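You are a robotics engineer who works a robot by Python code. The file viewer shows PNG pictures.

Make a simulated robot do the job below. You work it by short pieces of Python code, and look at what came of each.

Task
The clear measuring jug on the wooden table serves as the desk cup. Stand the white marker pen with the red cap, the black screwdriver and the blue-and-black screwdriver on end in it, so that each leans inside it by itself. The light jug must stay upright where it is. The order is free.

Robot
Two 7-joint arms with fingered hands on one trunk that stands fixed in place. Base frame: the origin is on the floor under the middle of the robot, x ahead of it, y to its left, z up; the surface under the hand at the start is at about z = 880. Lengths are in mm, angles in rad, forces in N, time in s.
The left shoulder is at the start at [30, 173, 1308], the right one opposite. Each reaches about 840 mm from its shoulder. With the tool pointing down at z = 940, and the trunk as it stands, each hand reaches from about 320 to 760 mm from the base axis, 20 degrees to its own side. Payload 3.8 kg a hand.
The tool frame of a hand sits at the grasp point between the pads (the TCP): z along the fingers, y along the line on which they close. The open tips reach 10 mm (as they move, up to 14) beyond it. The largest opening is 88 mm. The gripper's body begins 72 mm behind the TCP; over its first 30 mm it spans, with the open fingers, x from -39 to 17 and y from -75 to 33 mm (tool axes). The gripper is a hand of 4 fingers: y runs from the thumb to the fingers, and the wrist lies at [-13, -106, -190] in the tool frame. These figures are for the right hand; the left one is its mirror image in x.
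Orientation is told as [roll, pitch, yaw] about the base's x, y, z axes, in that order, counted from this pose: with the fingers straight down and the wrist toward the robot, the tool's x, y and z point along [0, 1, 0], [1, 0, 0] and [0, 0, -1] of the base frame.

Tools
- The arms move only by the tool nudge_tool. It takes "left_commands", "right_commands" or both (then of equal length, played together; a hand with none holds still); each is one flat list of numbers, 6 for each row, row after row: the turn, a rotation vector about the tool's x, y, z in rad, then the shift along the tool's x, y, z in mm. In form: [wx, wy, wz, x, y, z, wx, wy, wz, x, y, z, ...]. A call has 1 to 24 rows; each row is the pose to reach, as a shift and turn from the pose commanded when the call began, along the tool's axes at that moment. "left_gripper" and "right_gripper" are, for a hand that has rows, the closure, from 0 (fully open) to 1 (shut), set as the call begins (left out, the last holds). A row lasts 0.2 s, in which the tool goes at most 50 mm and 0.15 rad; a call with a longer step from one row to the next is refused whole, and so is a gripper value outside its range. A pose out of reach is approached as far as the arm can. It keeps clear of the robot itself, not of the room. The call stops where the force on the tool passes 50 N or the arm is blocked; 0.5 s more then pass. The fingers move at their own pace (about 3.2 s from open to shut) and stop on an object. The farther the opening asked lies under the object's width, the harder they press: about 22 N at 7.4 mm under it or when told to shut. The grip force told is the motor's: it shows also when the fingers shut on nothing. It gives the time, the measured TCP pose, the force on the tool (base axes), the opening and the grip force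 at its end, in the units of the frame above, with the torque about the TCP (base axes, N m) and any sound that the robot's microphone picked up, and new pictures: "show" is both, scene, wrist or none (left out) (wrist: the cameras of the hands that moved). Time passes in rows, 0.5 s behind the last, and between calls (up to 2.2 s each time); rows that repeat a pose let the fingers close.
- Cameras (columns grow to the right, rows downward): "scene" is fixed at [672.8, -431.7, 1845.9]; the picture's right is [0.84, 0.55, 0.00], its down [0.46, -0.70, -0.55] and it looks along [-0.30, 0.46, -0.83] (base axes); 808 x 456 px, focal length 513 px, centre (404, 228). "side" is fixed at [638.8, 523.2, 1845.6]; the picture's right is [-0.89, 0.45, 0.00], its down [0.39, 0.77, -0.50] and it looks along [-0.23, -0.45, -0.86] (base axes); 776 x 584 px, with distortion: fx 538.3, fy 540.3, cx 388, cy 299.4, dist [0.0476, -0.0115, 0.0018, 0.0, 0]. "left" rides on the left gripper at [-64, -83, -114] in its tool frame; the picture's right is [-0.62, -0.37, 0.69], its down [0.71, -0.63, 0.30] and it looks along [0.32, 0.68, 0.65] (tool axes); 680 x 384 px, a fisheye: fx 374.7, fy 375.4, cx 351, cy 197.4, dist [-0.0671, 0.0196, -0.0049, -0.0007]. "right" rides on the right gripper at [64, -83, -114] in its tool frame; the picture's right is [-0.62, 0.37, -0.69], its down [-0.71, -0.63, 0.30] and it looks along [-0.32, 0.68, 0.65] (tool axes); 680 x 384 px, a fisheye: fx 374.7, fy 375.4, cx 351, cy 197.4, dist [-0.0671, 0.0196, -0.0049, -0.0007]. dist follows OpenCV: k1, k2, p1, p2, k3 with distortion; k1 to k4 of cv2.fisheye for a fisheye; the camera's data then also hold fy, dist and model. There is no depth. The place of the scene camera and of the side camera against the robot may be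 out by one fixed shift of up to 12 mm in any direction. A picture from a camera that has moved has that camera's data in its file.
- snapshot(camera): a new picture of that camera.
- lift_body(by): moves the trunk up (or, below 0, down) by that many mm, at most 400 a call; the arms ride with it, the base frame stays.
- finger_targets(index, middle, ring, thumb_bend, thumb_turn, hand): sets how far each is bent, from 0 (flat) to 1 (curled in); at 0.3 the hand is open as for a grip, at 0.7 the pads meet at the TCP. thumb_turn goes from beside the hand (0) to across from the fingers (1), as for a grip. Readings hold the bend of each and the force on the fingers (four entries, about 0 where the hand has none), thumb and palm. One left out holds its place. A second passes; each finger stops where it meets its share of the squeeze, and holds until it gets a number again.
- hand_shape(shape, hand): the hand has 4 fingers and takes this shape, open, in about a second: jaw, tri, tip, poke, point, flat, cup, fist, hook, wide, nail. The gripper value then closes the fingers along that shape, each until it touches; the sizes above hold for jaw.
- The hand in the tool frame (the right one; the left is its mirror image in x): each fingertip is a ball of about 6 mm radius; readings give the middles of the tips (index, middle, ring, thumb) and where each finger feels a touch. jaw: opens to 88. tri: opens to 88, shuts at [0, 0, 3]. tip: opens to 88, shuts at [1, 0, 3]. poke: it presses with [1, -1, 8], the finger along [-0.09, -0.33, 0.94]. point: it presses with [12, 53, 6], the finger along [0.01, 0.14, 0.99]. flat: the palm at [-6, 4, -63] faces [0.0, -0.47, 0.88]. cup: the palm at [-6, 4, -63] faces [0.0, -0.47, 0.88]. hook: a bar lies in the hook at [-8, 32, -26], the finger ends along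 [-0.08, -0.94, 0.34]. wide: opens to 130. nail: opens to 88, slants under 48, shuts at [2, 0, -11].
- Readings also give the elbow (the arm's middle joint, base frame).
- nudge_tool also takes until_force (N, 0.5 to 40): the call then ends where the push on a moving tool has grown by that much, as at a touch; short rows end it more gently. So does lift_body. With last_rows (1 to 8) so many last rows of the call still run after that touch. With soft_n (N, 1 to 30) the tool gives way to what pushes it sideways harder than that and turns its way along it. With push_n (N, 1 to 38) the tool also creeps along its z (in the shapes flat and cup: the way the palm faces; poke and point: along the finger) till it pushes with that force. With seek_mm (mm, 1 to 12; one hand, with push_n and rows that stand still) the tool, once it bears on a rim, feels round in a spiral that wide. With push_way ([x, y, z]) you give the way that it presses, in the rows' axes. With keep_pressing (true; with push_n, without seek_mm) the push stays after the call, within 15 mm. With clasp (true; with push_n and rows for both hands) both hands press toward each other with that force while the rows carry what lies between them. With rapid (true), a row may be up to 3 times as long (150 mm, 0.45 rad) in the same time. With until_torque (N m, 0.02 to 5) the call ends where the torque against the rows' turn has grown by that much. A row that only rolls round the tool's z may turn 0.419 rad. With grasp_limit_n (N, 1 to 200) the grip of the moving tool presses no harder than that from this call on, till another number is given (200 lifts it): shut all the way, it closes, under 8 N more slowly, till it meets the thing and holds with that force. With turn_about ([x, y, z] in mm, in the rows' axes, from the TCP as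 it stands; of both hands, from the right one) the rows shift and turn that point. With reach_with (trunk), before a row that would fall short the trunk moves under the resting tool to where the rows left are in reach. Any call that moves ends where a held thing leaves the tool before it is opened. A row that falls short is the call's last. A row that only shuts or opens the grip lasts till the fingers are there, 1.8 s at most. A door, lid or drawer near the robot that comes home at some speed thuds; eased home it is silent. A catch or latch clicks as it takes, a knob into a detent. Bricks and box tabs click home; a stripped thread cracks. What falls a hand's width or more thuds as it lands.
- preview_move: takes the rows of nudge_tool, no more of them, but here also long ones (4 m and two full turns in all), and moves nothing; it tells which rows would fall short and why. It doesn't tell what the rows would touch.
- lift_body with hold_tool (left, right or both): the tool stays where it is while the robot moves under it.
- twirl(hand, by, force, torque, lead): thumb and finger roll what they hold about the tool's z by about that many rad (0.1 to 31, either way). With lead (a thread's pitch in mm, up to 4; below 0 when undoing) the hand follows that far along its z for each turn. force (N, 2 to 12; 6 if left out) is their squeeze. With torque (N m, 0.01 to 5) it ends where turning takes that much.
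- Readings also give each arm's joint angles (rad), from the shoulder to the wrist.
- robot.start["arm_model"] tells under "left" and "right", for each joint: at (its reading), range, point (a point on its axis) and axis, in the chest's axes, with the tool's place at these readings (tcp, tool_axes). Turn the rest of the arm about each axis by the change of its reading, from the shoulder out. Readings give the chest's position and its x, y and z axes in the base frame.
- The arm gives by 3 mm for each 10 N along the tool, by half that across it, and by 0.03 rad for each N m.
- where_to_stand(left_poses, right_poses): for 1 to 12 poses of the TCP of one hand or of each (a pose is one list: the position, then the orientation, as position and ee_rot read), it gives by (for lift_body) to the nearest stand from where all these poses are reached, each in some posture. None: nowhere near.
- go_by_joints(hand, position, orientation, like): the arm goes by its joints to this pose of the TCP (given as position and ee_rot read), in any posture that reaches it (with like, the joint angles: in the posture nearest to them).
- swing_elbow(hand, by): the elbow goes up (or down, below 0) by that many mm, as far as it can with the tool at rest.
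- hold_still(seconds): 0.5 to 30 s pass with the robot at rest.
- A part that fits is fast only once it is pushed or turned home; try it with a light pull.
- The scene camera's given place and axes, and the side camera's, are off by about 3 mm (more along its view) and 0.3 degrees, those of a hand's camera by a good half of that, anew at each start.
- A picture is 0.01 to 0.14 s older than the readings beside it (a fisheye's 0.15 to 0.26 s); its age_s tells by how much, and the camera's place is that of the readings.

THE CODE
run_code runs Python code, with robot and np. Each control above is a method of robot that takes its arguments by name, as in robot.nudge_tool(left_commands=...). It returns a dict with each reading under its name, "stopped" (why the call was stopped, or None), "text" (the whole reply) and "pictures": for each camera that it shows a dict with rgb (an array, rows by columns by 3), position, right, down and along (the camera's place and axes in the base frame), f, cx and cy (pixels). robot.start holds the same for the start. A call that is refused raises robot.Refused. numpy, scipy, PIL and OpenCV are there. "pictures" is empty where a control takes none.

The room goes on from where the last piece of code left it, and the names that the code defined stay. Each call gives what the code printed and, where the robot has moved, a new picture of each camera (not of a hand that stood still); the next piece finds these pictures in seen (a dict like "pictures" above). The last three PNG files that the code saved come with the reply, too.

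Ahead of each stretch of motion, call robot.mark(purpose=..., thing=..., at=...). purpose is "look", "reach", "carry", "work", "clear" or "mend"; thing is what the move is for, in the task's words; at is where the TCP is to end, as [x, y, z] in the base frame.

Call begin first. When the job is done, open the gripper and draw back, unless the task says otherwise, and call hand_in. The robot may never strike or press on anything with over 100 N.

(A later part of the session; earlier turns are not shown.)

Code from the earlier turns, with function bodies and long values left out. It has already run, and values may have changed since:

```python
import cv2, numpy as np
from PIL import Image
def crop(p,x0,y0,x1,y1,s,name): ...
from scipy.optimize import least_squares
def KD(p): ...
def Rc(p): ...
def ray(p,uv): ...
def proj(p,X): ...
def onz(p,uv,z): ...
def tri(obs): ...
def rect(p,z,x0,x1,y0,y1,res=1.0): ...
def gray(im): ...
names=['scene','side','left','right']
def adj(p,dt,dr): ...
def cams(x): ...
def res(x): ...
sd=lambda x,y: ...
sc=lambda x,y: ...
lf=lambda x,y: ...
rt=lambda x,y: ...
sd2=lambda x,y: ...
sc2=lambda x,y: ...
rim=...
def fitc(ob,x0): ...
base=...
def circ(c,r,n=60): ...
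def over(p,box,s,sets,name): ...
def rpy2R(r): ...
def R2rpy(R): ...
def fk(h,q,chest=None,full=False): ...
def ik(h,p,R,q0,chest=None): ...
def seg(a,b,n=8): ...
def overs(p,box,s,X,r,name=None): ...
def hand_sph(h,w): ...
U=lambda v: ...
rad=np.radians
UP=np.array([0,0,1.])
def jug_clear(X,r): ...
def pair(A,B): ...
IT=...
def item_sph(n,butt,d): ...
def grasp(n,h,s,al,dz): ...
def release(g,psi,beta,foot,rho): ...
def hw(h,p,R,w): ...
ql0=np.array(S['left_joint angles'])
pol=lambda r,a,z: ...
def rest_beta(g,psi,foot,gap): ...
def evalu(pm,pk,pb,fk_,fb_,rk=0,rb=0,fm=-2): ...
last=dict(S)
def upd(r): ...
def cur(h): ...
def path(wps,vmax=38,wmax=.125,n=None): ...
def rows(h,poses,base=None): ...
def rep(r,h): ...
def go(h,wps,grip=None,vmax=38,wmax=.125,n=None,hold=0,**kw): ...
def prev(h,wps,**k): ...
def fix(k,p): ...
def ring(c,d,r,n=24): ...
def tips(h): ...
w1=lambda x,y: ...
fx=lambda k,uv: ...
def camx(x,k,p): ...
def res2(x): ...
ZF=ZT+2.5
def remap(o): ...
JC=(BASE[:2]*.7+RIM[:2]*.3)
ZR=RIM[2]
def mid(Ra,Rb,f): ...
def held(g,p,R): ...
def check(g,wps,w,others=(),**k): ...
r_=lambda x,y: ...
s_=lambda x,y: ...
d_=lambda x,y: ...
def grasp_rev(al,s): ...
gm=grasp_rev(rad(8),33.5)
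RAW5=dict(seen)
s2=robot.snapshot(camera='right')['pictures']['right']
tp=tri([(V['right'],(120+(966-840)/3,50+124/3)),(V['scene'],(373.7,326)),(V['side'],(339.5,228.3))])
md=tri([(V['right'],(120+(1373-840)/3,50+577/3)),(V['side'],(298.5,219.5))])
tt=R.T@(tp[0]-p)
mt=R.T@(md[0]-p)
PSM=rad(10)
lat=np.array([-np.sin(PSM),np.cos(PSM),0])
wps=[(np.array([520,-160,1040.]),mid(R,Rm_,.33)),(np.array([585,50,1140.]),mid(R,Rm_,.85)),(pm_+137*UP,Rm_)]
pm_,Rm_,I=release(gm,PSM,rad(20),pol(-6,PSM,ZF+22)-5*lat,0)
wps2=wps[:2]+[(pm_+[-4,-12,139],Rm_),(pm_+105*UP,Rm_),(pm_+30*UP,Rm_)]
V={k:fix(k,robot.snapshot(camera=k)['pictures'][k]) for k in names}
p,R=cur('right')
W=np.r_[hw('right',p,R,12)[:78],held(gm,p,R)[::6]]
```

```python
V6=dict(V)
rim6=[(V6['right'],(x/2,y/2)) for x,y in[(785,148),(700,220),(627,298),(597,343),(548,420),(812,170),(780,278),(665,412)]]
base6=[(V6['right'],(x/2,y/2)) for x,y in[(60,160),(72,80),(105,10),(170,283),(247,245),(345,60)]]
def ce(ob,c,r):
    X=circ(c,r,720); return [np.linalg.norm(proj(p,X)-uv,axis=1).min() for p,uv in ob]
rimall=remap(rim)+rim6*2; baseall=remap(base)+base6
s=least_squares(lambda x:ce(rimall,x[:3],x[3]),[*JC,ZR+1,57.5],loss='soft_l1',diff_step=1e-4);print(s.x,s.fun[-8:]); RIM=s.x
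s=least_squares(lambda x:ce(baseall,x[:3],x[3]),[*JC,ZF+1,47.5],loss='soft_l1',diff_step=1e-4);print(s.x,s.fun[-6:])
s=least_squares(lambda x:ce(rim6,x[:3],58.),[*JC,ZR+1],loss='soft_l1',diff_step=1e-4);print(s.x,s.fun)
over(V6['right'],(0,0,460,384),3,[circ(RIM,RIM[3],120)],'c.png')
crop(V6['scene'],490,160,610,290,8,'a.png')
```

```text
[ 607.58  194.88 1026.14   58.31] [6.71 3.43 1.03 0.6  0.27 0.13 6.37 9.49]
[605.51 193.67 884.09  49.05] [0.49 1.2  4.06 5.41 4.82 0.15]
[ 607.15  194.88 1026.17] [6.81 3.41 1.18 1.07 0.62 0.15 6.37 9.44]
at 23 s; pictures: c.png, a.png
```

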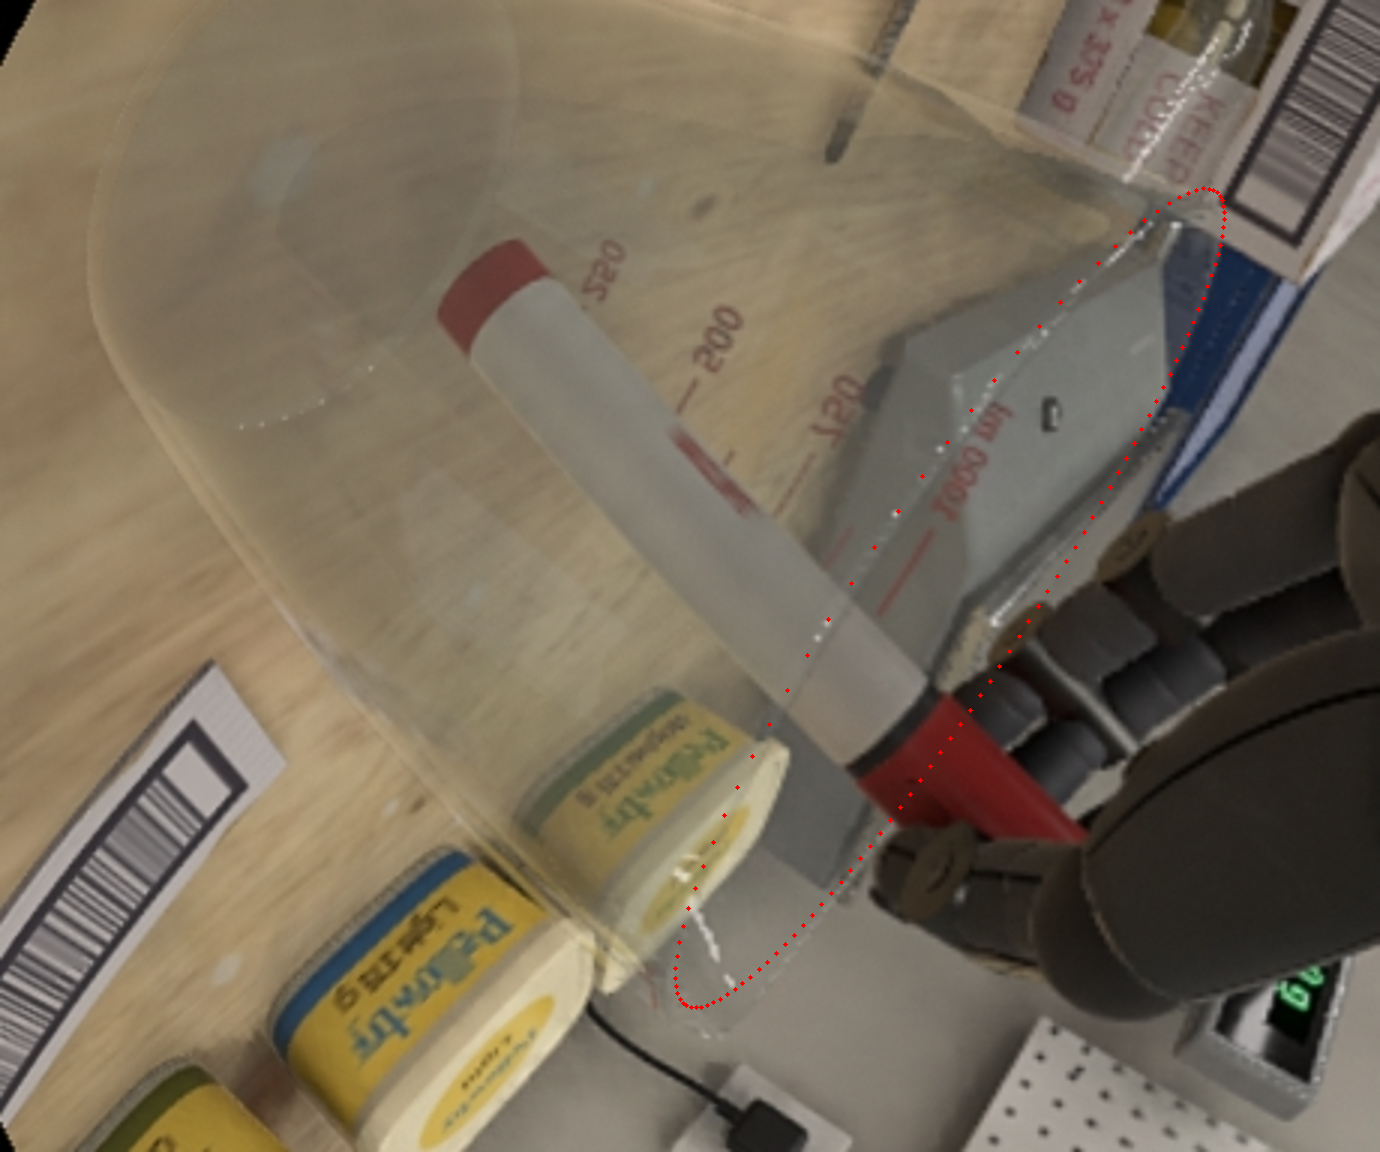

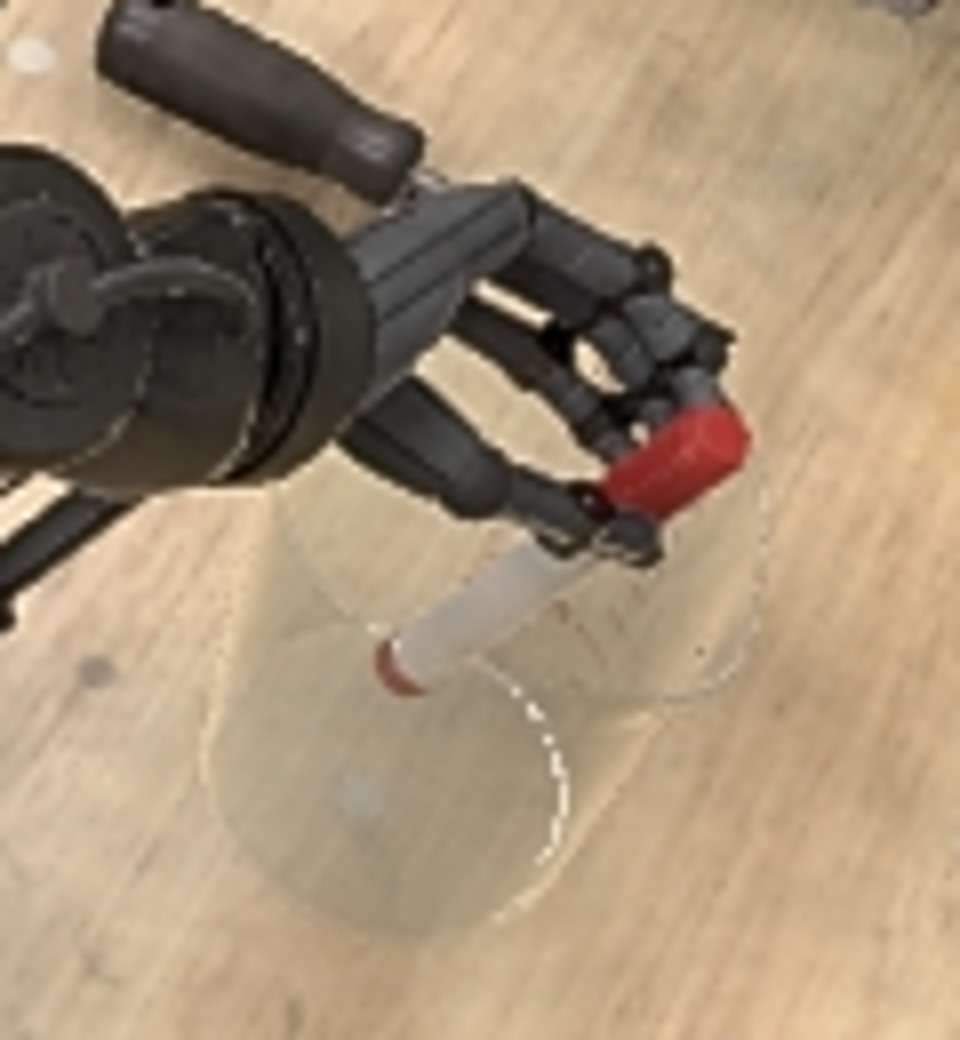

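```python
JC=np.array([607.0,194.5]); ZR=1026.2; RR=56.3; RB=46.
def hand_sph(h,w):
    y=w/2+6; zt=3.2; out=[]
    for xt,xk,dz,bu in[(5,8,0,11),(-9,-9,0,17),(-23,-28,-3,14)]:
        tip=np.array([xt,y,zt+dz]);kn=np.array([xk,21,-64.]);d=tip-kn;n=np.array([0,d[2],-d[1]]);n/=np.linalg.norm(n)
        mid_=kn+.62*d+bu*n
        out+=[[*a,8.5] for a in seg(kn,mid_,8)]+[[*a,r] for a,r in zip(seg(mid_,tip,6),np.linspace(8.5,7,6))]
    tip=np.array([0,-y,zt]);kn=np.array([0,-18,-72.]);mid_=(tip+kn)/2+[0,-5,0]
    out+=[[*a,12] for a in seg(kn,mid_,6)]+[[*a,r] for a,r in zip(seg(mid_,tip,8),np.linspace(9.5,7,8))]
    for x in(-26,-10,4):
        out+=[[*a,14] for a in seg([x,15,-72],[x,-45,-108],7)]
    out+=[[*a,40] for a in seg([-13,-64,-134],[-13,-106,-190],4)]+[[68,-88,-120,22]]+[[*a,7] for a in seg([15,-75,-135],[68,-88,-120],5)]
    o=np.array(out,float)
    if h=='left': o[:,0]*=-1
    return o
best=None
for f in np.arange(-10,0,1):
  for v in(-9,-8,-7,-6,-5,-4):
    for hgt in np.arange(16,40,1):
        if best and hgt>=best[0]: break
        p,R,I=release(gm,PSM,rad(20),pol(f,PSM,ZF+hgt)+v*lat,0); W=np.r_[hw('right',p,R,27),I]
        if jug_clear(W[:,:3],W[:,3])>4.5: best=(int(hgt),int(f),v,p,R);break
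print(best[:4])
pm_,Rm_=best[3:]
robot.mark(purpose='carry',thing='white marker pen with the red cap',at=[float(x) for x in pm_])
r=go('right',[(pm_,Rm_)],vmax=9)
p,R=cur('right');W=hw('right',p,R,27);cl=jug_clear(W[:,:3],W[:,3]);print(cl)
if cl>2.5 and not r['stopped']:
    robot.mark(purpose='clear',thing='white marker pen with the red cap',at=[float(x) for x in p])
    r=upd(robot.nudge_tool(right_commands=[0.]*18,right_gripper=1-26/88)); print(r['text'])
```

```text
(22, -4, -7, array([ 638.15,  193.59, 1004.88]))
t 24.4 stopped None chest [0.1, 1.0, 1307.6]
   right_position [637.8, 194.1, 1003.9]
   right_ee_rot [-1.069, 0.11, 1.804]
   right_contact_force [-0.5, -1.0, -1.5]
   right_ft_torque [-0.01, 0.01, 0.04]
   right_gripper_width 11.1
   right_grasp_force 15.9
   right_shape jaw
   right_bend [0.65, 0.66, 0.67, 0.64, 1.0]
   right_finger forces [9.2, 4.3, 2.5, 0.0, 16.1, 0.0]
   right_fingertips [[4.7, 12.3, 2.9], [-9.2, 10.8, 3.2], [-23.0, 10.1, -0.4], [-0.2, -14.3, 2.7]]
   right_touch [[5.1, 8.0, 3.3], [-8.0, 7.0, 2.4], [-23.0, 5.9, 0.2], [0.3, -9.1, 1.8]]
   right_joint angles [0.164, 1.768, 0.944, 1.122, -2.59, 0.206, -0.363]
   right_elbow [342.6, -163.9, 1222.3]
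3.4416727845717823
t: 25.9
left_position: [506.3, 346.2, 1274.5]
left_ee_rot: [0.0, 0.002, 0.001]
left_contact_force: [-0.4, 0.1, -0.5]
left_mean force: [-0.07, 0.02, -0.32]
left_ft_torque: [0.02, -0.01, 0.02]
left_gripper_width: 87.3
left_grasp_force: 0.1
left_shape: jaw
left_bend: [0.3, 0.3, 0.3, 0.3, 0.97]
left_finger forces: [0.0, 0.1, 0.0, 0.1, 0.1, 0.0]
left_fingertips: [[-5.2, 49.5, 1.8], [8.3, 50.2, 3.5], [23.5, 50.2, -0.2], [-0.2, -49.9, 1.1]]
left_joint angles: [0.195, 0.222, -0.138, 1.789, -0.105, 0.417, -0.356]
left_elbow: [132.7, 302.5, 1585.3]
right_position: [637.8, 194.1, 1004.0]
right_ee_rot: [-1.069, 0.11, 1.804]
right_contact_force: [0.0, -0.4, 0.1]
right_mean force: [0.16, -0.09, -0.04]
right_ft_torque: [0.0, -0.04, 0.0]
right_gripper_width: 24.3
right_grasp_force: 0.1
right_shape: jaw
right_bend: [0.58, 0.58, 0.58, 0.59, 1.0]
right_finger forces: [0.1, 0.0, 0.0, 0.0, 0.1, 0.1]
right_fingertips: [[4.4, 18.9, 2.9], [-8.9, 19.0, 2.6], [-22.8, 19.6, 0.1], [-0.1, -19.9, 2.7]]
right_joint angles: [0.164, 1.766, 0.944, 1.122, -2.59, 0.206, -0.363]
right_elbow: [342.6, -163.9, 1222.3]
right joints allow a turn about the tool's z of: [0.175, -0.349]
trunk travel left (down, up): [-315.0, 275.0]
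chest position: [0.1, 0.9, 1307.6]
chest axes: [[1.0, 0.0, -0.0003], [0.0, 1.0, -0.0001], [0.0003, 0.0001, 1.0]]
at 26 s; pictures: scene, right, side
```

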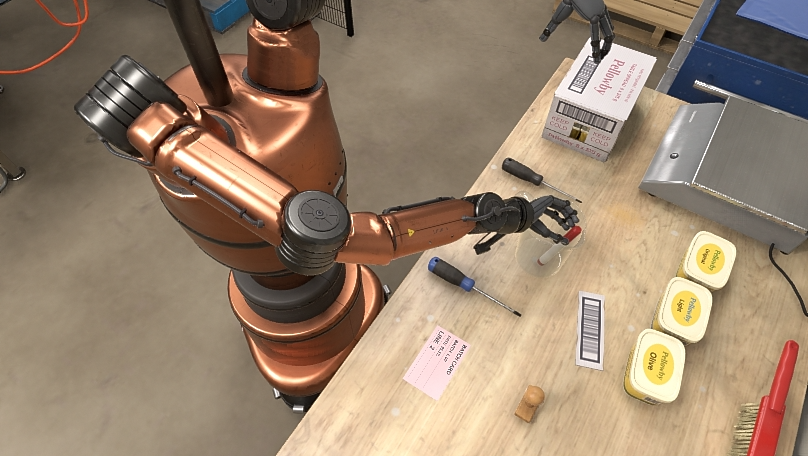

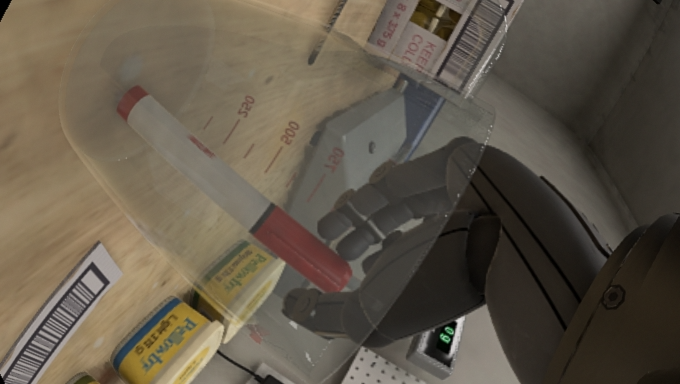

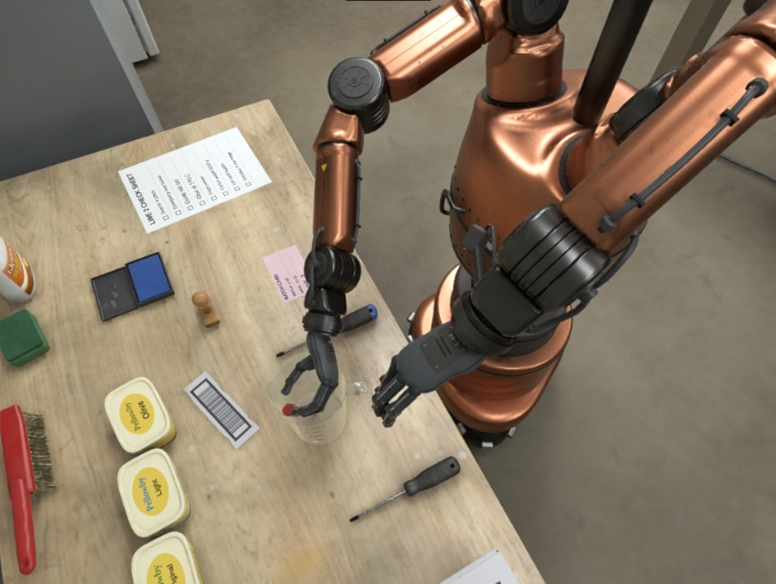

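```python
def snap(ks=names): return {k:fix(k,robot.snapshot(camera=k)['pictures'][k]) for k in ks}
V=snap()
JS=[circ([*JC,ZR],58),circ([*JC,ZF],47.8)]
over(V['scene'],(500,180,600,290),8,JS,'a.png');over(V['left'],(510,70,650,250),5,JS,'b.png');over(V['right'],(50,40,400,340),3,[],'c.png')
mb=tri([(V['right'],(127,97)),(V['scene'],(540.5,262.5))]);mt=tri([(V['right'],(344,283)),(V['scene'],(579,228)),(V['side'],(286.5,409.5))]);print(mb,mt,np.linalg.norm(mb[0]-mt[0]))
```

```text
(array([616.58, 181.77, 886.53]), [0.4, 0.4]) (array([ 654.23,  207.93, 1015.34]), [1.0, 1.0, 0.4]) 136.72739894057452
at 26 s; pictures: a.png, b.png, c.png
```

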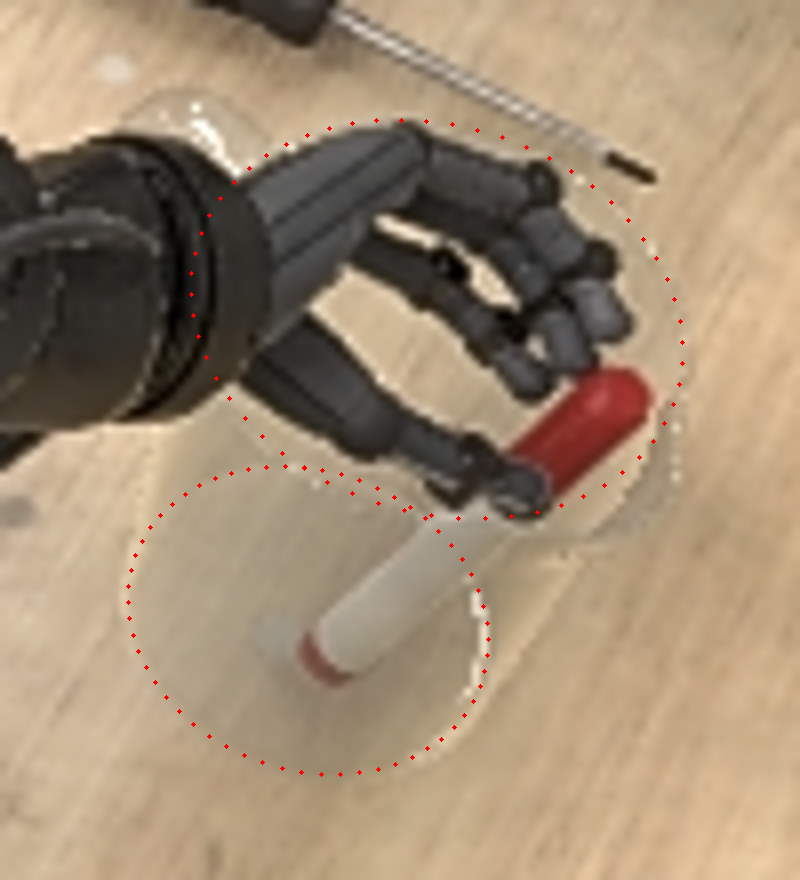

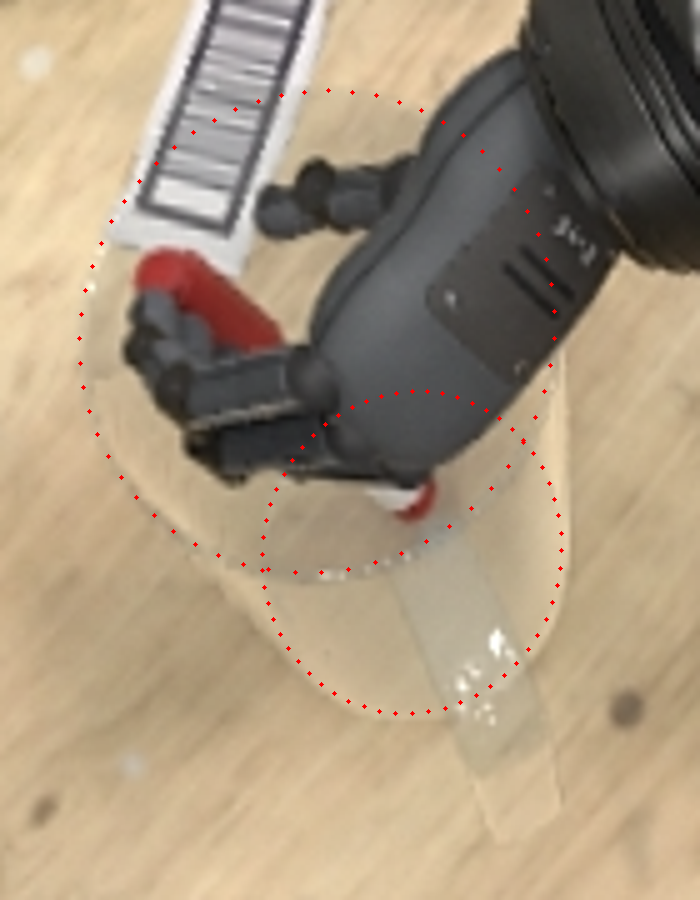

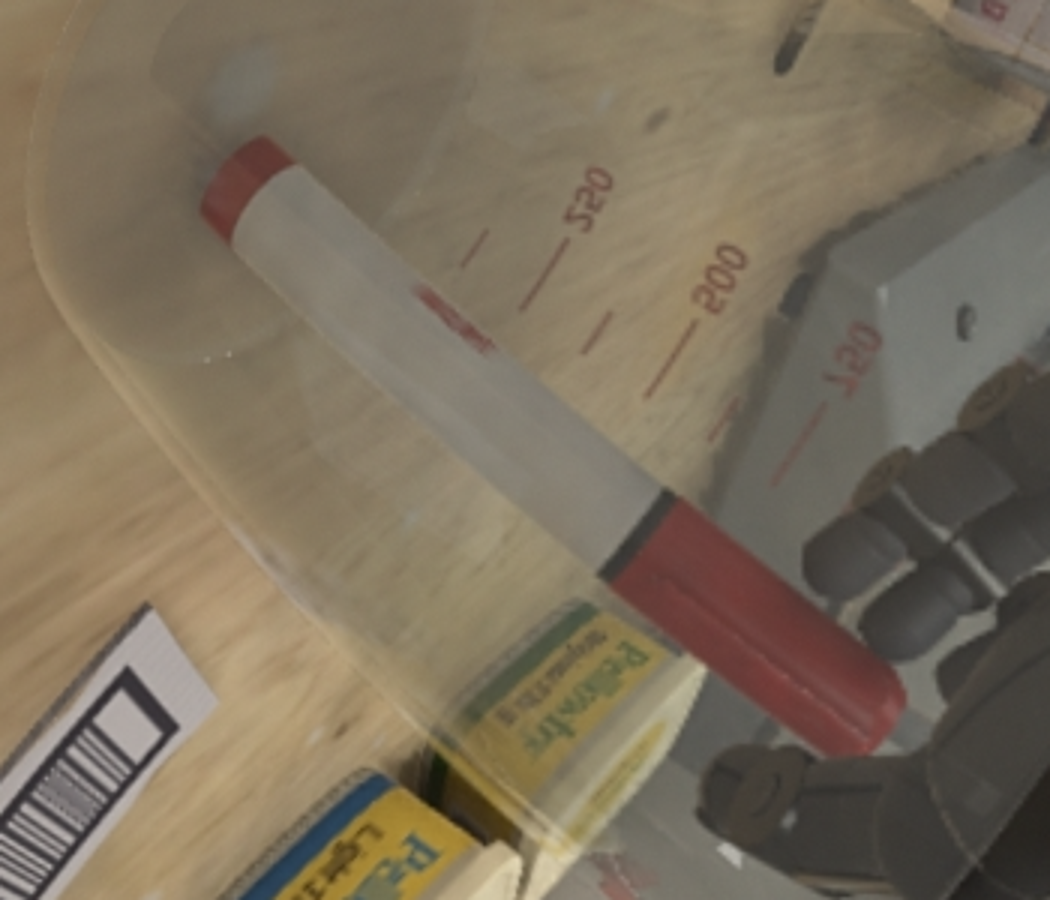

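```python
def grasp(n,h,s,al,dz):
    it=IT[n]; a=U([*it['d'][:2],0]); z=-np.cos(al)*UP+np.sin(al)*a; e=np.cos(al)*a+np.sin(al)*UP
    x=-e if h=='right' else e; R=np.c_[x,np.cross(z,x),z]; p=it['butt']+s*it['d']-2.5*z+dz*UP
    return dict(n=n,h=h,p=p,R=R,b=R.T@(it['butt']-p),d=R.T@it['d'])
Im=item_sph('marker',mt[0],U(mb[0]-mt[0]))
gb=grasp('blue','right',30,rad(2),-3)
p,R=cur('right')
wps=[(p+[-7,0,28],R),(p+[-25,-10,68],mid(R,gb['R'],.06)),(np.array([515,105,1055.]),mid(R,gb['R'],.55)),(gb['p']+[5,4,80],mid(R,gb['R'],.97)),(gb['p']+40*UP,gb['R'])]
for p_,R_ in path([cur('right')]+wps,vmax=30):
    W=hw('right',p_,R_,25); print(p_,round(jug_clear(W[:,:3],W[:,3]),1),round(pair(W,Im),1))
prev('right',wps,vmax=30); print(tips('right'))
```

```text
[ 634.72  194.1  1018.27] 9.7 5.2
[ 626.54  192.89 1046.23] 24.0 26.1
[ 614.85  185.38 1071.36] 44.7 53.0
[ 595.96  172.25 1071.06] 39.5 67.5
[ 573.44  154.3  1068.31] 29.6 86.0
[ 551.23  135.75 1064.48] 27.6 105.2
[ 529.32  117.12 1059.44] 41.0 124.8
[ 509.15  100.07 1052.3 ] 54.4 144.1
[ 490.36   83.96 1037.24] 69.2 160.6
[ 474.36   70.07 1017.2 ] 82.5 172.9
[461.45  58.88 993.59] 94.7 180.0
[453.74  52.42 966.82] 104.7 177.7
[450.87  50.09 945.26] 109.6 173.4
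[450.38  49.75 935.06] 110.8 170.3
14
every row is in reach
right fingertips at the last pose, as now bent (base frame): [[446.0, 68.0, 933.0], [460.0, 68.0, 933.0], [473.0, 68.0, 937.0], [451.0, 29.0, 933.0]]
[[ 634.01  211.91  996.7 ]
 [ 639.65  214.69 1008.43]
 [ 643.55  217.74 1021.67]
 [ 644.75  175.28 1004.98]]
at 26 s; pictures: scene, side
```

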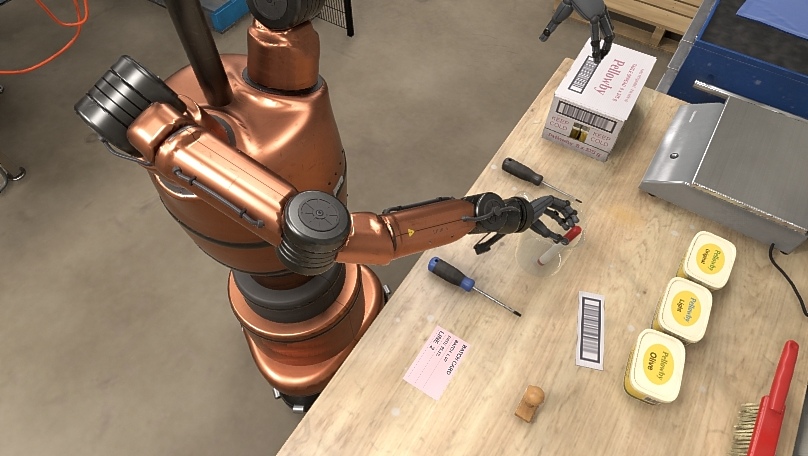

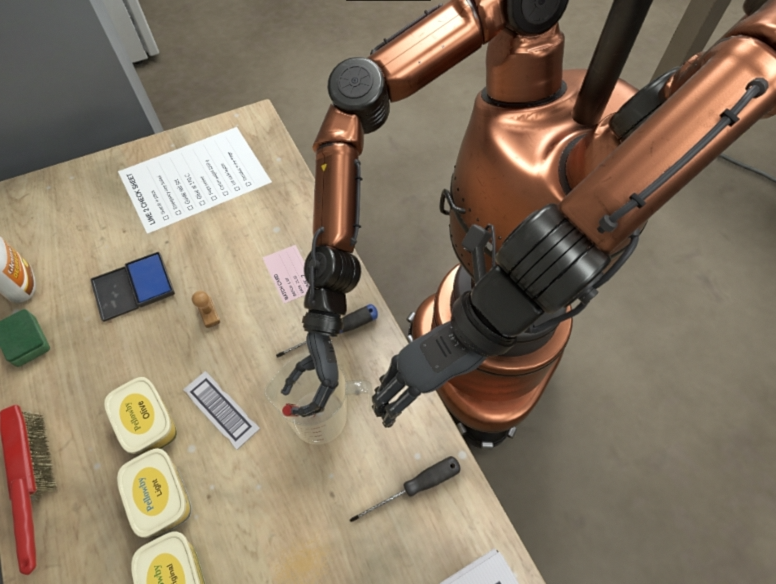

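```python
robot.mark(purpose='clear',thing='white marker pen with the red cap',at=[float(x) for x in wps[1][0]])
r=go('right',wps[:2],vmax=22)
if not r['stopped']:
    robot.mark(purpose='reach',thing='blue-and-black screwdriver',at=[float(x) for x in gb['p']])
    r=go('right',wps[2:],grip=1-57/88,vmax=32)
V=snap()
over(V['scene'],(500,180,600,290),8,JS,'a.png');over(V['left'],(510,70,650,250),5,JS,'b.png')
it=IT['blue']
over(V['right'],(60,60,460,384),3,[ring(it['butt']+15*it['d'],it['d'],16.3,40),ring(it['butt']+80*it['d'],it['d'],14,40),it['butt'],it['tip'],tips('right')],'c.png')
```

```text
t 27.4 stopped None chest [0.1, 1.0, 1307.6]
   right_position [611.8, 183.6, 1073.0]
   right_ee_rot [-1.009, 0.1, 1.798]
   right_contact_force [0.6, 0.0, -0.1]
   right_ft_torque [-0.02, 0.0, -0.01]
   right_gripper_width 24.1
   right_grasp_force 0.1
   right_shape jaw
   right_bend [0.58, 0.58, 0.58, 0.6, 1.0]
   right_finger forces [0.1, 0.0, 0.0, 0.0, 0.0, 0.2]
   right_fingertips [[4.4, 18.9, 2.9], [-8.9, 19.0, 2.6], [-22.8, 19.6, 0.1], [0.1, -18.9, 3.1]]
   right_joint angles [0.197, 1.562, 0.948, 1.403, -2.442, 0.36, -0.314]
   right_elbow [352.5, -199.5, 1278.1]
t 30.0 stopped None chest [0.1, 1.0, 1307.6]
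   right_position [449.2, 50.4, 936.5]
   right_ee_rot [-0.032, 0.004, 1.562]
   right_contact_force [-0.3, -0.2, 0.0]
   right_ft_torque [0.0, 0.01, 0.01]
   right_gripper_width 59.3
   right_grasp_force 0.1
   right_shape jaw
   right_bend [0.44, 0.44, 0.45, 0.43, 0.99]
   right_finger forces [0.1, 0.0, 0.0, 0.0, 0.1, 0.0]
   right_fingertips [[5.1, 34.7, 3.4], [-9.1, 33.9, 2.8], [-23.5, 33.8, -0.9], [0.6, -34.6, 3.8]]
   right_joint angles [0.471, 1.492, 0.785, 1.632, -1.312, 0.515, -0.639]
   right_elbow [331.8, -288.7, 1266.8]
at 30 s; pictures: scene, right, side, a.png, b.png, c.png
```

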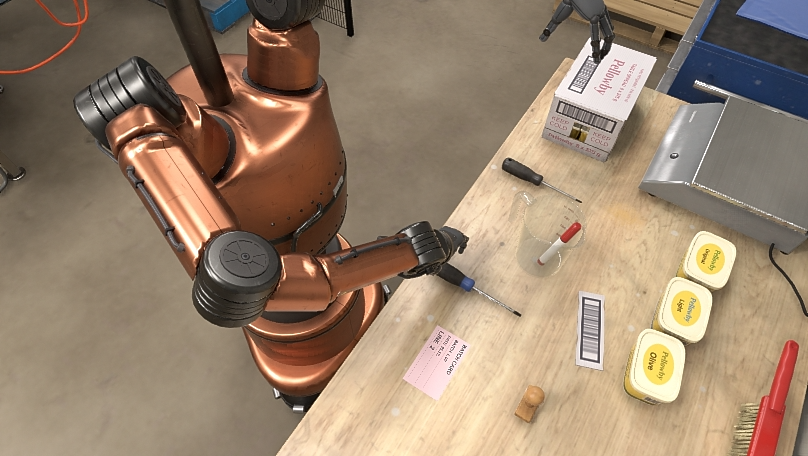

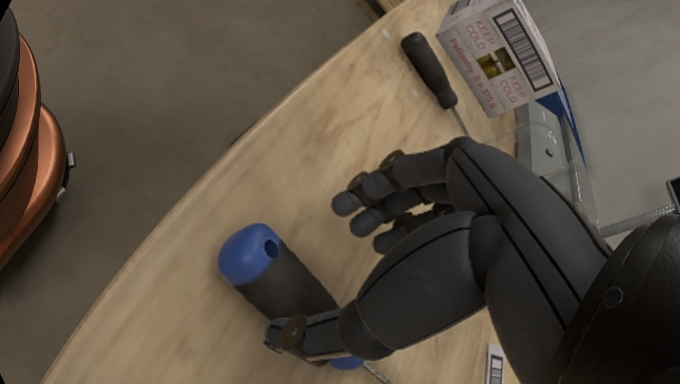

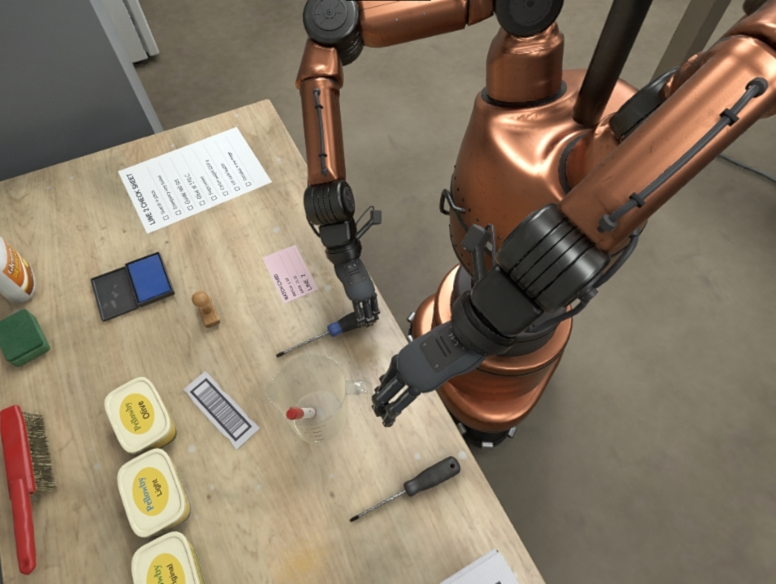

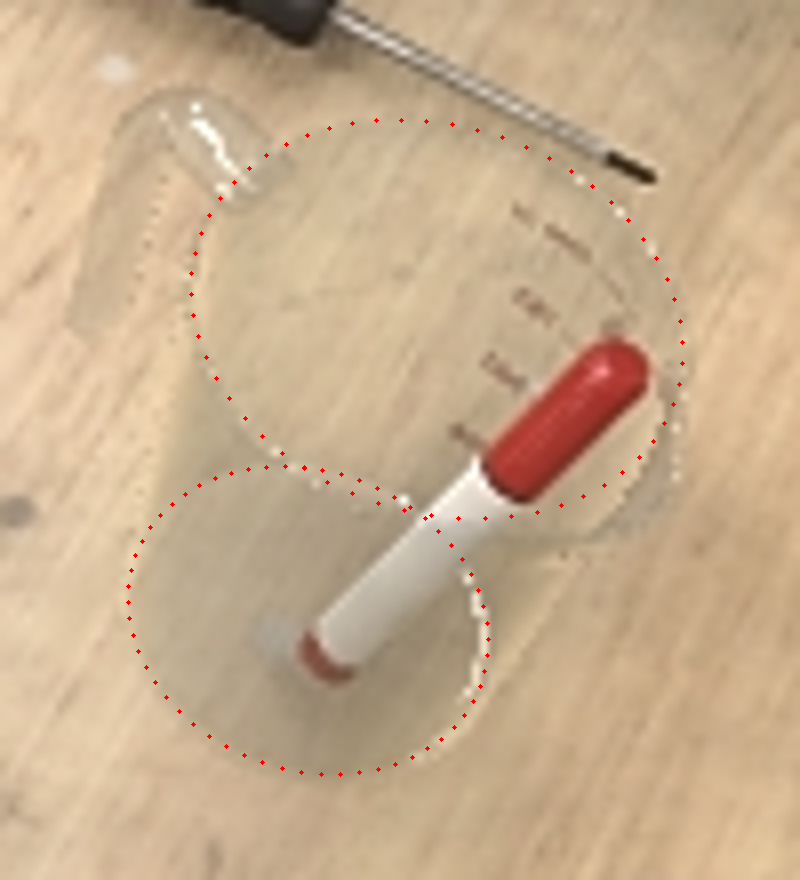

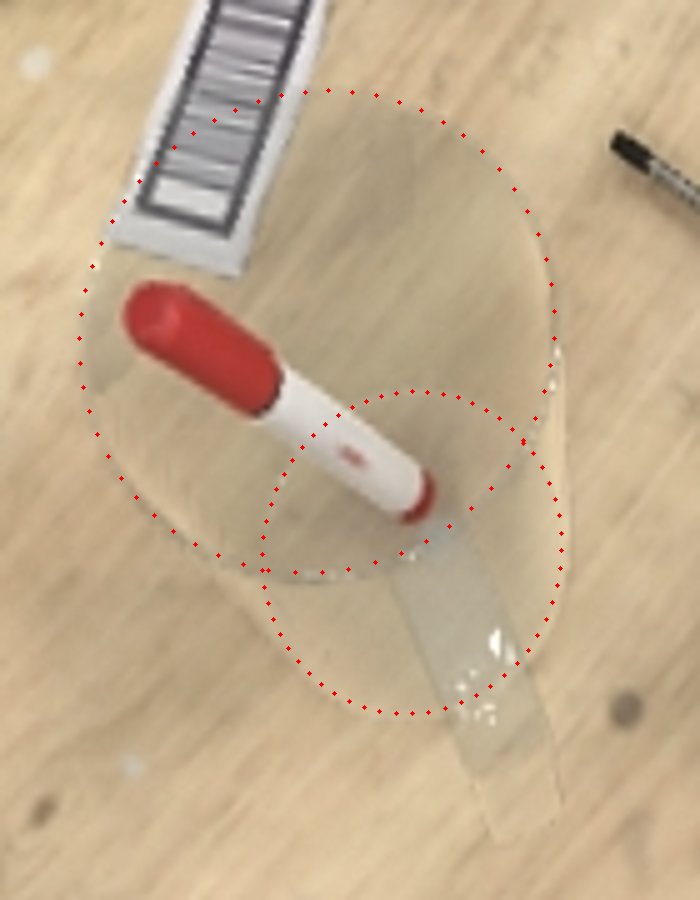

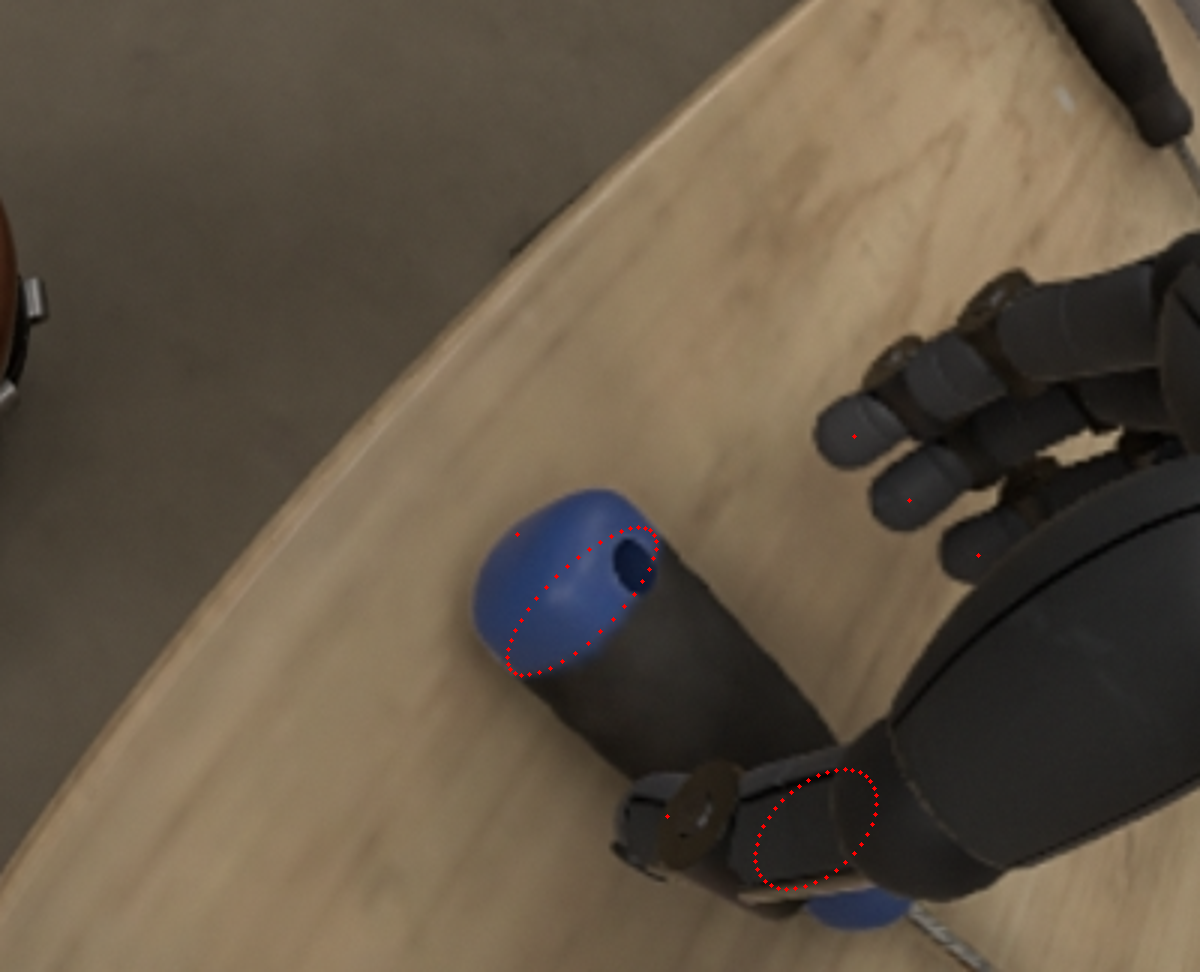

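```python
mt=tri([(V['left'],(510+143/5,70+308/5)),(V['scene'],(500+624/8,180+360/8)),(V['side'],(291,413.5))]); mb2=tri([(V['left'],(510+420/5,70+497/5)),(V['scene'],(500+325/8,180+660/8))])
print(mt,mb2); MF=(mb[0]+mb2[0])/2; MT=mt[0]; Im=item_sph('marker',MT,U(MF-MT)); print(np.degrees(np.arccos(U(MT-MF)[2])))
from scipy.optimize import brentq
def axis_sph(n,psi,beta,foot):
    l=np.array([np.cos(psi),np.sin(psi),0]); d=-(np.cos(beta)*UP+np.sin(beta)*l); return item_sph(n,foot-IT[n]['L']*d,d)
def rest(n,psi,foot,gap):
    def f(b):
        I=axis_sph(n,psi,b,foot)[:48]; rho=np.linalg.norm(I[:,:2]-JC,axis=1); k=np.argmin(abs(I[:,2]-ZR))
        return jug_clear(I[:,:3],I[:,3])-gap if rho[k]<RR else -20
    return brentq(f,rad(2),rad(36),xtol=1e-3)
ft=lambda psi,f:pol(f[0],psi,ZF)+f[1]*np.array([-np.sin(psi),np.cos(psi),0])
for n,h in(('blue','right'),('black','left')):
  for s in(22,27,32):
    g=grasp(n,h,s,rad(3),-3)
    for f in(-8,-18,-30):
        F=ft(0,(f,0)); b=rest(n,0,F,2); o=[]
        for rho in(-75,-60,-45,-30,-15,0,15,30,45,60,75):
            p,R,I=release(g,0,b,F,rad(rho)); W=np.r_[hw(h,p,R,44),hw(h,p,R,28)]; o.append(jug_clear(W[:,:3],W[:,3]))
        print(n,s,f,round(np.degrees(b)),np.round(o,0))
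```

```text
(array([ 649.82,  216.21, 1013.44]), [0.1, 0.2, 0.1]) (array([615.53, 182.46, 885.19]), [1.3, 1.3])
20.61198191872547
blue 22 -8 17 [21. 24. 27. 23. 18. 13. 10.  8.  7.  7.  6.]
blue 22 -18 21 [20. 23. 25. 21. 16. 10.  6.  4.  3.  2.  2.]
blue 22 -30 25 [17. 18. 19. 19. 13.  7.  2. -2. -2. -3. -4.]
blue 27 -8 17 [16. 19. 23. 21. 15.  9.  5.  3.  3.  2.  1.]
blue 27 -18 21 [15. 19. 20. 20. 13.  7.  2. -1. -1. -3. -3.]
blue 27 -30 25 [13. 13. 14. 15. 12.  5. -1. -6. -5. -8. -8.]
blue 32 -8 17 [12. 15. 18. 19. 12.  6.  1. -2. -2. -3. -4.]
blue 32 -18 21 [11. 14. 15. 15. 11.  5. -1. -6. -5. -7. -8.]
blue 32 -30 25 [ 8.  8.  9. 10. 11.  4. -1. -6. -9. -8. -8.]
black 22 -8 18 [-6. -5. -4. -4. -1.  4. 11. 17. 16. 12.  9.]
black 22 -18 21 [-8. -8. -7. -7. -2.  4. 10. 13. 13. 11.  8.]
black 22 -30 25 [-8. -9. -9. -8. -1.  4.  9.  7.  7.  6.  6.]
black 27 -8 18 [-8. -8. -8. -7. -3.  3. 10. 12. 11.  7.  5.]
black 27 -18 21 [-7. -8. -8. -8. -2.  4.  9.  8.  8.  7.  4.]
black 27 -30 25 [-7. -8. -9. -9. -4.  1.  4.  3.  2.  1.  1.]
black 32 -8 18 [-7. -8. -9. -9. -2.  3.  9.  8.  6.  2.  1.]
black 32 -18 21 [-8. -8. -9. -9. -4.  1.  5.  3.  3.  2.  0.]
black 32 -30 25 [-8. -9. -9. -9. -5. -0. -1. -2. -3. -4. -3.]
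at 30 s; pictures: none, as the robot has not moved
```

```python
gb=grasp('blue','right',33,rad(1),-3); gk=grasp('black','left',28,rad(1),-3)
def cands(g,psis,rhos):
    out=[];n=g['n'];h=g['h']
    for f in(-12,-18,-24,-30,-36):
      for v in(-8,-4,0,4,8):
        if abs(v)>0.36*abs(f): continue
        b=rest(n,0,ft(0,(f,v)),1.5)
        for ps in psis:
            F=ft(rad(ps),(f,v))
            for rho in rhos:
                p,R,I=release(g,rad(ps),b,F,rad(rho)); W=hw(h,p,R,44); W2=np.r_[W,hw(h,p,R,28)]
                c=min(jug_clear(W2[:,:3],W2[:,3]),pair(W,Im)); cm=pair(I,Im)
                if c>6 and cm>5: out.append(dict(ps=ps,f=f,v=v,rho=rho,b=b,p=p,R=R,I=I,W=W,c=c,cm=cm,F=F))
    return out
CB=cands(gb,range(80,181,10),(-45,)); CK=cands(gk,range(-160,-29,10),(20,40))
print(len(CB),len(CK))
res_=[]
for b_ in CB:
    for k_ in CK:
        c1=pair(b_['I'],k_['I'])
        if c1<4: continue
        c2=pair(k_['W'],b_['I'][:45:2]); c3=pair(b_['W'],k_['I'][:45:2])
        res_.append((min(b_['c'],b_['cm'],k_['c'],k_['cm'],c1+1,c2-5),b_,k_,c1,c2,c3))
res_.sort(key=lambda x:-x[0])
sh=lambda c:(c['ps'],c['f'],c['v'],c['rho'],round(c['c']),round(c['cm']))
seen_=set();qr=np.array(last['right_joint angles'])
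for sc_,b_,k_,c1,c2,c3 in res_:
    key=(b_['ps'],k_['ps'])
    if key in seen_: continue
    seen_.add(key)
    if len(seen_)>22: break
    print(round(sc_,1),sh(b_),sh(k_),np.round([c1,c2,c3]),round(ik('right',b_['p'],b_['R'],qr)[1]),round(ik('left',k_['p'],k_['R'],ql0)[1]))
```

```text
16 96
1.7 (80, -30, 8, -45, 9, 14) (-70, -12, 0, 40, 9, 6) [ 5.  7. 14.] 0 0
1.7 (90, -30, 8, -45, 9, 11) (-60, -12, 0, 40, 9, 6) [ 5.  7. 14.] 0 0
1.7 (110, -30, 8, -45, 9, 6) (-40, -12, 0, 40, 9, 5) [ 5.  7. 14.] 0 0
1.7 (100, -30, 8, -45, 9, 9) (-50, -12, 0, 40, 9, 5) [ 5.  7. 14.] 0 0
1.6 (100, -24, 8, -45, 12, 7) (-40, -12, 0, 40, 9, 5) [ 4.  7. 15.] 0 0
1.6 (90, -24, 8, -45, 12, 9) (-50, -12, 0, 40, 9, 5) [ 4.  7. 15.] 0 0
1.6 (80, -24, 8, -45, 12, 11) (-60, -12, 0, 40, 9, 6) [ 4.  7. 15.] 0 0
1.1 (110, -30, 8, -45, 9, 6) (-30, -18, 0, 40, 7, 8) [ 4.  6. 15.] 0 0
0.7 (80, -30, 8, -45, 9, 14) (-30, -12, -4, 40, 9, 7) [ 4.  6. 16.] 0 0
0.2 (90, -24, 8, -45, 12, 9) (-40, -12, 0, 40, 9, 5) [ 5.  5. 16.] 0 0
0.2 (80, -24, 8, -45, 12, 11) (-50, -12, 0, 40, 9, 5) [ 5.  5. 16.] 0 0
-0.3 (100, -30, 8, -45, 9, 9) (-30, -18, 0, 40, 7, 8) [ 4.  5. 15.] 0 0
-0.6 (100, -24, 8, -45, 12, 7) (-60, -18, 4, 40, 7, 5) [ 6.  4. 14.] 0 0
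-0.7 (110, -30, 8, -45, 9, 6) (-50, -18, 4, 40, 7, 5) [ 7.  4. 14.] 0 0
-1.2 (80, -24, 8, -45, 12, 11) (-40, -12, 0, 40, 9, 5) [ 5.  4. 16.] 0 0
-1.6 (90, -30, 8, -45, 9, 11) (-30, -18, 0, 40, 7, 8) [ 5.  3. 16.] 0 0
-2.5 (110, -30, 8, -45, 9, 6) (-60, -18, 4, 40, 7, 5) [ 6.  3. 13.] 0 0
-8.4 (80, -30, -4, -45, 8, 6) (-130, -12, -4, 40, 9, 8) [ 5. -3. -7.] 0 0
-15.5 (80, -30, -4, -45, 8, 6) (-140, -12, -4, 40, 9, 7) [  5. -10. -14.] 0 0
-23.4 (80, -30, -4, -45, 8, 6) (-150, -12, -4, 40, 9, 6) [  6. -18. -20.] 0 0
-28.0 (80, -30, -4, -45, 8, 6) (-160, -12, -4, 20, 11, 5) [  6. -23. -23.] 0 41
at 30 s; pictures: none, as the robot has not moved
```

```python
def cands(g,psis,rhos,vs):
    out=[];n=g['n'];h=g['h']
    for f in(-8,-14,-20,-26,-32):
      for v in vs:
        if abs(v)>0.6*abs(f)+4: continue
        b=rest(n,0,ft(0,(f,v)),1.5)
        for ps in psis:
            F=ft(rad(ps),(f,v))
            for rho in rhos:
                p,R,I=release(g,rad(ps),b,F,rad(rho)); W=hw(h,p,R,44); W2=np.r_[W,hw(h,p,R,28)]
                c=min(jug_clear(W2[:,:3],W2[:,3]),pair(W,Im)); cm=pair(I,Im)
                if c>6 and cm>6: out.append(dict(ps=ps,f=f,v=v,rho=rho,b=b,p=p,R=R,I=I,W=W,c=c,cm=cm,F=F))
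    return out
CB=cands(gb,range(80,141,10),(-35,-50,-65),(4,8,12,16,20)); CK=cands(gk,range(-110,-39,10),(20,35,50),(-8,-4,0,4))
print(len(CB),len(CK))
res_=[]
for b_ in CB:
    for k_ in CK:
        c1=pair(b_['I'][::2],k_['I'][::2])
        if c1<6: continue
        c2=pair(k_['W'],b_['I'][:45:3]); c3=pair(b_['W'],k_['I'][:45:3]); m=min(b_['c'],b_['cm'],k_['c'],k_['cm'],c1)
        res_.append((min(m,c2-5),min(m,c3-5),b_,k_,c1,c2,c3))
for o in(0,1):
    res_.sort(key=lambda x:-x[o]); seen_=set();print('order',o)
    for x in res_:
        b_,k_=x[2:4];key=(b_['ps'],k_['ps'])
        if key in seen_: continue
        seen_.add(key)
        if len(seen_)>9: break
        print(round(x[o],1),sh(b_),sh(k_),np.round(x[4:]),round(ik('right',b_['p'],b_['R'],qr)[1]),round(ik('left',k_['p'],k_['R'],ql0)[1]))
```

```text
189 157
order 0
6.5 (80, -32, 16, -35, 10, 22) (-40, -14, -8, 50, 6, 11) [ 8. 12. 14.] 0 0
6.2 (80, -26, 16, -35, 13, 19) (-50, -8, -8, 50, 6, 9) [ 7. 12. 14.] 0 0
6.2 (90, -26, 16, -35, 13, 17) (-40, -8, -8, 50, 6, 8) [ 7. 12. 14.] 0 0
5.5 (100, -26, 16, -35, 13, 15) (-40, -8, -8, 50, 6, 8) [ 6. 11. 14.] 0 0
5.5 (80, -26, 16, -35, 13, 19) (-60, -8, -8, 50, 6, 10) [ 6. 11. 14.] 0 0
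5.5 (90, -26, 16, -35, 13, 17) (-50, -8, -8, 50, 6, 9) [ 6. 11. 14.] 0 0
4.6 (100, -20, 16, -35, 15, 14) (-50, -8, -4, 50, 6, 6) [ 8. 10. 14.] 0 0
4.6 (80, -20, 16, -35, 15, 18) (-70, -8, -4, 50, 6, 7) [ 8. 10. 14.] 0 0
4.6 (90, -20, 16, -35, 15, 16) (-60, -8, -4, 50, 6, 7) [ 8. 10. 14.] 0 0
order 1
10.2 (80, -32, 20, -35, 11, 25) (-40, -14, -8, 20, 10, 11) [11.  4. 17.] 0 0
10.2 (90, -32, 20, -35, 11, 23) (-40, -14, -8, 20, 10, 11) [11.  2. 15.] 0 0
10.2 (80, -32, 20, -35, 11, 25) (-50, -14, -8, 20, 10, 12) [11.  2. 15.] 0 0
9.8 (80, -32, 20, -50, 10, 25) (-60, -8, -8, 20, 13, 10) [11. -0. 21.] 0 0
9.8 (80, -32, 20, -50, 10, 25) (-70, -8, -8, 20, 13, 11) [10. -4. 18.] 0 0
9.8 (80, -32, 20, -50, 10, 25) (-80, -14, -4, 20, 10, 10) [ 12. -12.  17.] 0 0
9.8 (90, -32, 20, -50, 10, 23) (-60, -8, -8, 20, 13, 10) [10. -4. 18.] 0 0
9.8 (90, -32, 20, -50, 10, 23) (-70, -14, -4, 20, 10, 10) [ 12. -12.  17.] 0 0
9.8 (90, -32, 20, -50, 10, 23) (-50, -14, -8, 20, 10, 12) [10. -0. 21.] 0 0
at 30 s; pictures: none, as the robot has not moved
```

```python
gk=grasp('black','left',28,rad(0),-3)
PSK=rad(-70);FK=ft(PSK,(-14,-4));BK=rest('black',PSK,FK,1.5);pk_,Rk_,Ik=release(gk,PSK,BK,FK,rad(20))
dk=Rk_@gk['d']
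prev('left',[(gk['p']+40*UP,gk['R'])],vmax=36,wmax=.125)
print(robot.preview_move(left_commands=rows('left',[(gk['p']+40*UP,gk['R']),(gk['p'],gk['R']),(gk['p']+80*UP,gk['R']),(pk_+165*UP,Rk_),(pk_,Rk_)]))['text'])
print(gk['p'],pk_,R2rpy(Rk_),pair(hw('left',pk_,Rk_,40),hw('right',*cur('right'),58)))
```

```text
15
every row is in reach
left fingertips at the last pose, as now bent (base frame): [[450.0, 331.0, 936.0], [464.0, 329.0, 935.0], [478.0, 329.0, 938.0], [455.0, 430.0, 937.0]]
every row is in reach
left fingertips at the last pose, as now bent (base frame): [[659.0, 177.0, 1060.0], [658.0, 182.0, 1047.0], [655.0, 189.0, 1035.0], [581.0, 118.0, 1044.0]]
[454.73 379.38 895.42] [ 619.18  149.84 1047.44] [-1.19 -0.12  0.68] 104.17975484088993
at 30 s; pictures: scene, side
```

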